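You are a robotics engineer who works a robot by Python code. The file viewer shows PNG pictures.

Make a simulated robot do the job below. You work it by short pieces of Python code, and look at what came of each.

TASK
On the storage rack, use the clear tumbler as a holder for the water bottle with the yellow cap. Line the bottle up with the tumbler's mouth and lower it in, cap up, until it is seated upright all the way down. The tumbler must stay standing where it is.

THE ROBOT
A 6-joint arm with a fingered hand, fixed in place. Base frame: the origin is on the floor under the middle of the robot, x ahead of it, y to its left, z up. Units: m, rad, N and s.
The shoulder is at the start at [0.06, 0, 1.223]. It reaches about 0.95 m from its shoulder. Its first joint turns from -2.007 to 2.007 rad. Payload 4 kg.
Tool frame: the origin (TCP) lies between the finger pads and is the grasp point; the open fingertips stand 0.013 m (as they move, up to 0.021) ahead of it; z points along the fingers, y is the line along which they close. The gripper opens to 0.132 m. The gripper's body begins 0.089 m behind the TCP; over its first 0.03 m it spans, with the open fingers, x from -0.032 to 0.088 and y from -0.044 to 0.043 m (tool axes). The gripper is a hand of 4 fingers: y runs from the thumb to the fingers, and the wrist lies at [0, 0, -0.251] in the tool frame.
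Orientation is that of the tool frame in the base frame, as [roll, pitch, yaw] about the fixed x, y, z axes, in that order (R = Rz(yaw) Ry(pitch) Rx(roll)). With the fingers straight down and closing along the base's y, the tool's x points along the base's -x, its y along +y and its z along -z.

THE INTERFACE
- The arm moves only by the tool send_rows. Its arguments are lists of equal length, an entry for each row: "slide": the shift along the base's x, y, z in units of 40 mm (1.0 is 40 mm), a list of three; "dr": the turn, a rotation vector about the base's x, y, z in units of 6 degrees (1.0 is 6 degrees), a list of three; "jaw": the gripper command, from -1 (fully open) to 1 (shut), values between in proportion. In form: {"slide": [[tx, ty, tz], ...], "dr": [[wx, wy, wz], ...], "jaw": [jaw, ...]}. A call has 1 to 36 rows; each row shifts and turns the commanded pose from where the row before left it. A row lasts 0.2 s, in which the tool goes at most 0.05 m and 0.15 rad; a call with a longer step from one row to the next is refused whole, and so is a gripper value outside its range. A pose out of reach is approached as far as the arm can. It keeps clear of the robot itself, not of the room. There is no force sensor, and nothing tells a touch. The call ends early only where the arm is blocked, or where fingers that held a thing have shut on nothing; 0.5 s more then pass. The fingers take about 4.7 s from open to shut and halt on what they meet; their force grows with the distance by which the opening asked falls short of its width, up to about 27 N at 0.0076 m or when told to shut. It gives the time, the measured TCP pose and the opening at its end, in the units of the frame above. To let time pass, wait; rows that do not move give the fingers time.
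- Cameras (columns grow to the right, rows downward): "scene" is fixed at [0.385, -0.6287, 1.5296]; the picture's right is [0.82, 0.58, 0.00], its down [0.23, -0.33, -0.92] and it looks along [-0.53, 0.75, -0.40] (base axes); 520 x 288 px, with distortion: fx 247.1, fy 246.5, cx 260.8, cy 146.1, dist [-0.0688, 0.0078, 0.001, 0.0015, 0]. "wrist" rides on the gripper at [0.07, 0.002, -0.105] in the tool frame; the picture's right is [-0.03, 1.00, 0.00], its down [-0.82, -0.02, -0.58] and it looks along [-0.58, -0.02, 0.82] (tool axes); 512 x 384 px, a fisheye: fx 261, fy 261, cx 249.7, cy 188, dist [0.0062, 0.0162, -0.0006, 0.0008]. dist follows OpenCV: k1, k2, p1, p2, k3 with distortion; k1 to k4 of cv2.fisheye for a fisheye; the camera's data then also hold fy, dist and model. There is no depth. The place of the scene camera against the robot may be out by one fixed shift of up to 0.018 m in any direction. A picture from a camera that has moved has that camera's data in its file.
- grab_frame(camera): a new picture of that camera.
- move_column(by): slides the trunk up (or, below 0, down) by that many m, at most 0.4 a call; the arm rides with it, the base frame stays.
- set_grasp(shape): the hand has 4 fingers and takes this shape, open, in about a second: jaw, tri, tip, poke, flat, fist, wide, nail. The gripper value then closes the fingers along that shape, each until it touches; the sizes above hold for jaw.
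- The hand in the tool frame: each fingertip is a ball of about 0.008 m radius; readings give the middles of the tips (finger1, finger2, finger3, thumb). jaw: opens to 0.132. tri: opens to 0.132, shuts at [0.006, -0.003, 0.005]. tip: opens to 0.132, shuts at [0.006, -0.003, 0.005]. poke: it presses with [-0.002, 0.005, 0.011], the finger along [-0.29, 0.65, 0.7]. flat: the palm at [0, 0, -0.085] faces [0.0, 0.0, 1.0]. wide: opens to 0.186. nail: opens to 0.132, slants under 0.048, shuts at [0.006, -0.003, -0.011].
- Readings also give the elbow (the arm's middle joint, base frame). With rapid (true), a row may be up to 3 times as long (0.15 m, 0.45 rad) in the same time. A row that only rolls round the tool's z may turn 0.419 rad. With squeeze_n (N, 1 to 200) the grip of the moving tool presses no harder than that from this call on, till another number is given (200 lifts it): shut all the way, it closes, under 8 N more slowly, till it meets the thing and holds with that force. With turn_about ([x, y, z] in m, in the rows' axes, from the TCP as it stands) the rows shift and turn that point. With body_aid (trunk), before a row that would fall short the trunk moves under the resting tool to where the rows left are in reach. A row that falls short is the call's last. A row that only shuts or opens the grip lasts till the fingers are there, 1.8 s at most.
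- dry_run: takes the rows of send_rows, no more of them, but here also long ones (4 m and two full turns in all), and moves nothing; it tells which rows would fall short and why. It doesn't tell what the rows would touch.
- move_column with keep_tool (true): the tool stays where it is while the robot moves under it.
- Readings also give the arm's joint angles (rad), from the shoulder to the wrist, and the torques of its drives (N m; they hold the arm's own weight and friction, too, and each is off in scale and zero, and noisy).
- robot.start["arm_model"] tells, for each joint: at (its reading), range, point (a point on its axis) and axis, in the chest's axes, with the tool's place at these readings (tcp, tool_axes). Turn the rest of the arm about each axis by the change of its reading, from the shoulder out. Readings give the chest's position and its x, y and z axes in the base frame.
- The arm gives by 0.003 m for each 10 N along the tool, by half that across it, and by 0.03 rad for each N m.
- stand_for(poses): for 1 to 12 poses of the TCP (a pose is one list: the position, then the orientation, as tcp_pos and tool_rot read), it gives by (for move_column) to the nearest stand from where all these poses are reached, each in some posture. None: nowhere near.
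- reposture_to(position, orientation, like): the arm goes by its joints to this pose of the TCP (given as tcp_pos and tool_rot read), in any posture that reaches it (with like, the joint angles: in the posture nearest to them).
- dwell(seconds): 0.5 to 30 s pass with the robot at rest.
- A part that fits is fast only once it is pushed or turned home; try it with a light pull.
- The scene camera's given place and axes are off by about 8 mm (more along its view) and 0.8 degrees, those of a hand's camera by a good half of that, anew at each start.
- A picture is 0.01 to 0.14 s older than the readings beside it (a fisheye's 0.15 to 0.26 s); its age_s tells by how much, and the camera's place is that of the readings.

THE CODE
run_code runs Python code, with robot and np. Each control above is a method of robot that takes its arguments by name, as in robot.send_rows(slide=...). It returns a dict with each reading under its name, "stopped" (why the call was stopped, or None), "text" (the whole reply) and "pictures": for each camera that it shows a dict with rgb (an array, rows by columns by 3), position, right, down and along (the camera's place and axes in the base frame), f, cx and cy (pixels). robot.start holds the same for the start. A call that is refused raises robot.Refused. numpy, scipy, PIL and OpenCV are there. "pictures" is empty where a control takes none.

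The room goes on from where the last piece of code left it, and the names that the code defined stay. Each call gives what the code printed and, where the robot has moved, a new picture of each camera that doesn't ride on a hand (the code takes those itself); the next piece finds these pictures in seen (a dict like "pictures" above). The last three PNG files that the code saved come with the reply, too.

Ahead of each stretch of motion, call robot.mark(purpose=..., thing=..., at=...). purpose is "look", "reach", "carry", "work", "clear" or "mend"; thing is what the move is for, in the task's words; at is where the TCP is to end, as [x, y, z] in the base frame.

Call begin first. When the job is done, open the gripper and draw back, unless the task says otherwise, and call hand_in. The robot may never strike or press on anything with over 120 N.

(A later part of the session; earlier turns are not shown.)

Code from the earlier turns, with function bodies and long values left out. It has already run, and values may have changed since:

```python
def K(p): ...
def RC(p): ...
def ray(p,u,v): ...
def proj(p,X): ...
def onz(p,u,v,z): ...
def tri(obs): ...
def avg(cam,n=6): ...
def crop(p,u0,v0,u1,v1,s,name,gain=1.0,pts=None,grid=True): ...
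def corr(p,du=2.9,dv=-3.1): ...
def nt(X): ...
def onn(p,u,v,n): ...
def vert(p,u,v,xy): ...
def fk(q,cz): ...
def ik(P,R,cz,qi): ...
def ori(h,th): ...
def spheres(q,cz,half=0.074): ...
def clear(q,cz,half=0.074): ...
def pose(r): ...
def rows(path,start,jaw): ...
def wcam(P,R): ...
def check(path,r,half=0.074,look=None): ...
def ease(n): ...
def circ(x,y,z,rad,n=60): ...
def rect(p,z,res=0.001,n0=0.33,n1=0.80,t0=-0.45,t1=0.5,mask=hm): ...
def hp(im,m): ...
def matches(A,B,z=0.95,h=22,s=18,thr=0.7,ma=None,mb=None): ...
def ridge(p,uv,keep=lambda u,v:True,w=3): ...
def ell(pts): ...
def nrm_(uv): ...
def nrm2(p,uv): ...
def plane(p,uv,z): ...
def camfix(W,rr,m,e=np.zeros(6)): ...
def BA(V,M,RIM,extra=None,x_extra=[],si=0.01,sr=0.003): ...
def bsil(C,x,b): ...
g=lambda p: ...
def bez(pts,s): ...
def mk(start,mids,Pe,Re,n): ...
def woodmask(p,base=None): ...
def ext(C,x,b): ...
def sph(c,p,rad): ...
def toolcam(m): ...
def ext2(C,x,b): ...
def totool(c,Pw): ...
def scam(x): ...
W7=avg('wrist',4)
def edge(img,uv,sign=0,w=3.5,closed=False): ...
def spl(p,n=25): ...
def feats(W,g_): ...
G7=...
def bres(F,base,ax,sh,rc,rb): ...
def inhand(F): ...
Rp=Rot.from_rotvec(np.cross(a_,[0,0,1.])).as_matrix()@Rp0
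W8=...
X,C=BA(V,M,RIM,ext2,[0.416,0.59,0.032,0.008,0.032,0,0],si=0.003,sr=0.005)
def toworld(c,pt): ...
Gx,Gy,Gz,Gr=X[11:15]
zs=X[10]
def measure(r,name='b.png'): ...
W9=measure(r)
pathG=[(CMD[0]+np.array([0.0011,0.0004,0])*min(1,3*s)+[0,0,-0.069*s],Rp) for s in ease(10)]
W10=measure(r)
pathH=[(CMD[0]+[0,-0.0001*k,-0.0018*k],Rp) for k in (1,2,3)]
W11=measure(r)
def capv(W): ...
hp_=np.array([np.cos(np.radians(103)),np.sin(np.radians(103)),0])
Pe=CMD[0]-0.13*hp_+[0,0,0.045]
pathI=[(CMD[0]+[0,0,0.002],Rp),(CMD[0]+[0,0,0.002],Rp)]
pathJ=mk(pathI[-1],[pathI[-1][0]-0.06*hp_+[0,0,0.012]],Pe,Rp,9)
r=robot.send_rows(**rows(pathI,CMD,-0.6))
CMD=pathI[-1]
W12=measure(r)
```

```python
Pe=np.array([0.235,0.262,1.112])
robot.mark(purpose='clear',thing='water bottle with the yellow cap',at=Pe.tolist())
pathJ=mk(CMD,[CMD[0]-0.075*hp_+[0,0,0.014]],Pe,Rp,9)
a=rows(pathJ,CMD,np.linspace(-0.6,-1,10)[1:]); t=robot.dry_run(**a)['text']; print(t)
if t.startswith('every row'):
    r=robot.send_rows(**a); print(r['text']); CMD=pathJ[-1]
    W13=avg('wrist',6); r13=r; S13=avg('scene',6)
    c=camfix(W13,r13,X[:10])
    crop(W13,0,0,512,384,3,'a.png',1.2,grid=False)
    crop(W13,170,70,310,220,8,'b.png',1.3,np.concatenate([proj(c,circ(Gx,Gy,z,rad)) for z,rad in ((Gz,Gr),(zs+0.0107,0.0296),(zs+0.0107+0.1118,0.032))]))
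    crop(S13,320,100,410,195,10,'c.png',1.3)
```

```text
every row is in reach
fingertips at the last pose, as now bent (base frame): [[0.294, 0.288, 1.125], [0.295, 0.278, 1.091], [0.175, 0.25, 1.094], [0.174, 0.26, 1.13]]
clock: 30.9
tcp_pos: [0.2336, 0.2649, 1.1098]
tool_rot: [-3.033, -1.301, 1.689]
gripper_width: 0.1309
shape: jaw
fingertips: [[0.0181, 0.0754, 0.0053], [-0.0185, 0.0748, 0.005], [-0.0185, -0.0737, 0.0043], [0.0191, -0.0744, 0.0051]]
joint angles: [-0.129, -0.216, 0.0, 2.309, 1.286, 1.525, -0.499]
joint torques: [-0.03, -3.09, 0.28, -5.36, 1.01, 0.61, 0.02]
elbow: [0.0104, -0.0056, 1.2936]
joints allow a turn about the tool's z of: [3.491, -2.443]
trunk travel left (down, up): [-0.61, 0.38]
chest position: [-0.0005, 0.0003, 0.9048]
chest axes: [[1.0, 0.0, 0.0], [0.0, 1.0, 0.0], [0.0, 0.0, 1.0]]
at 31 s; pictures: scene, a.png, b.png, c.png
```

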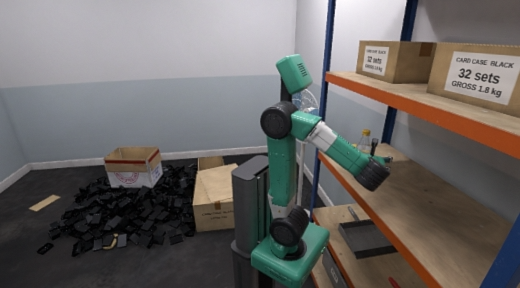

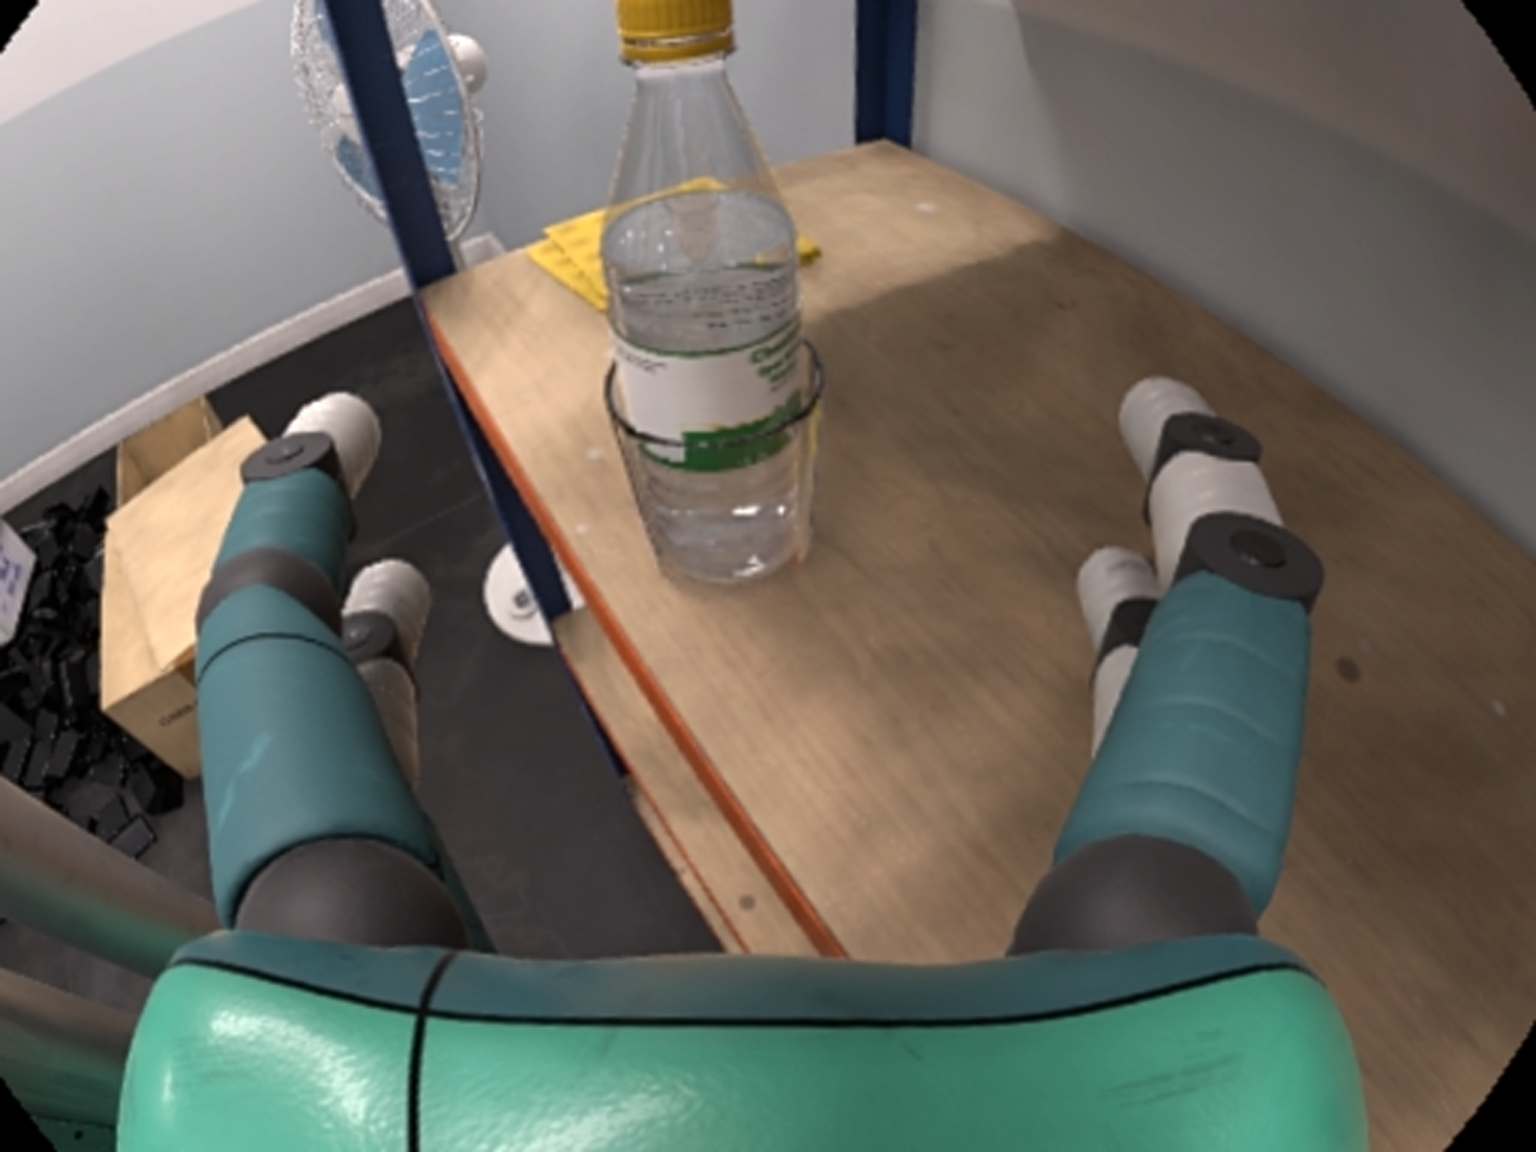

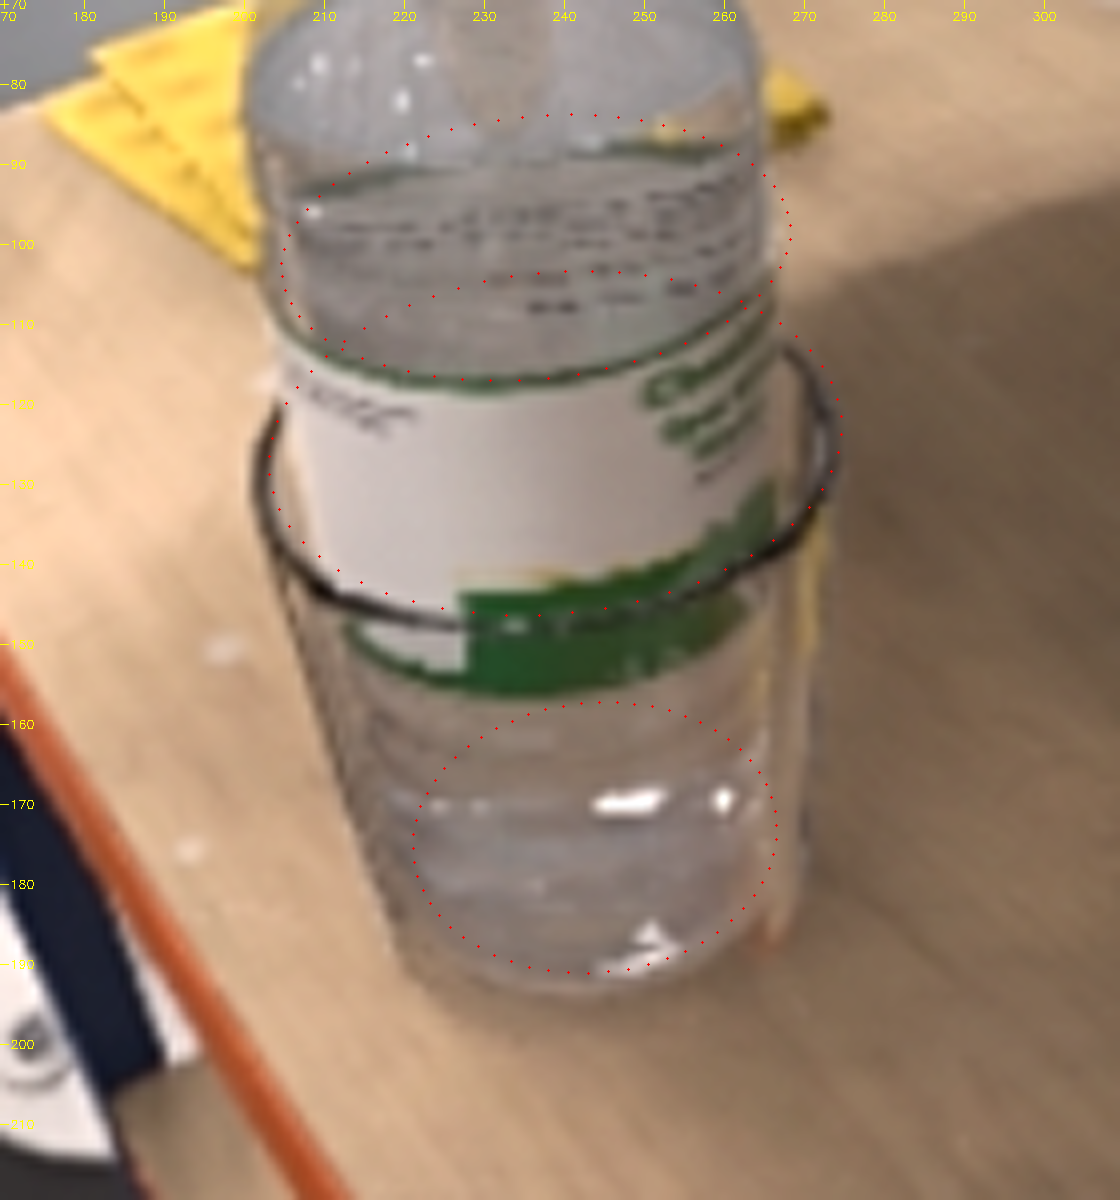

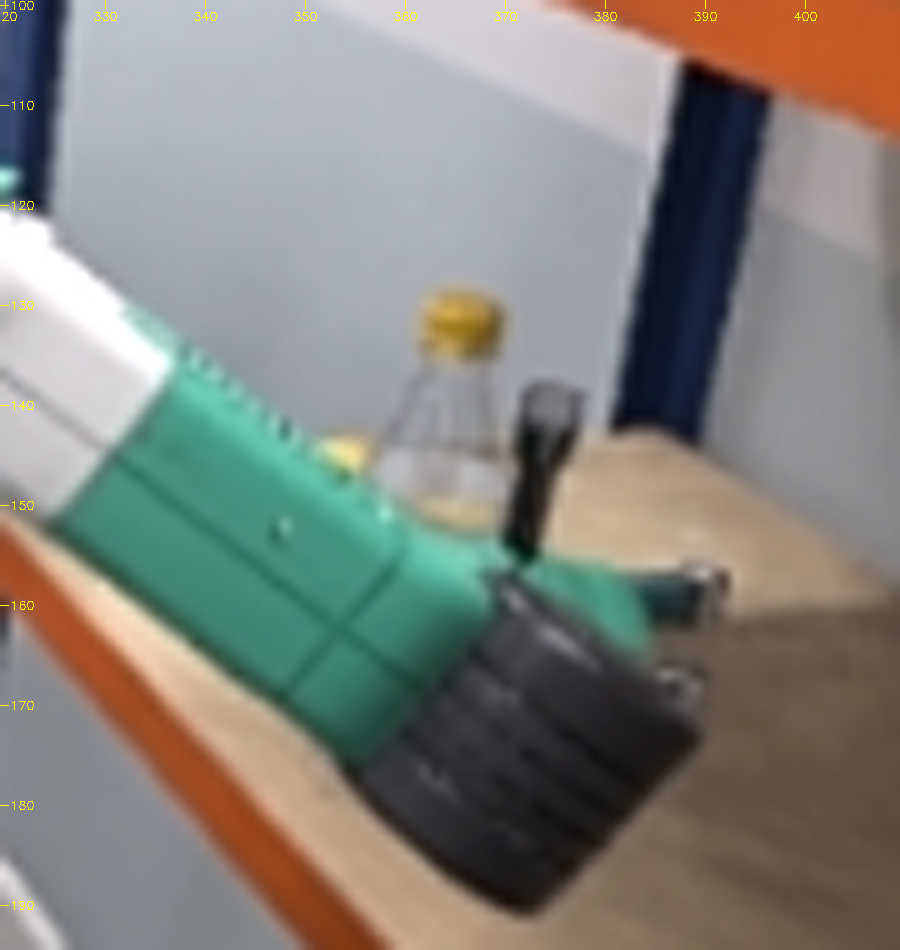

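Request:
hand_in()

```text
Handed in.
```

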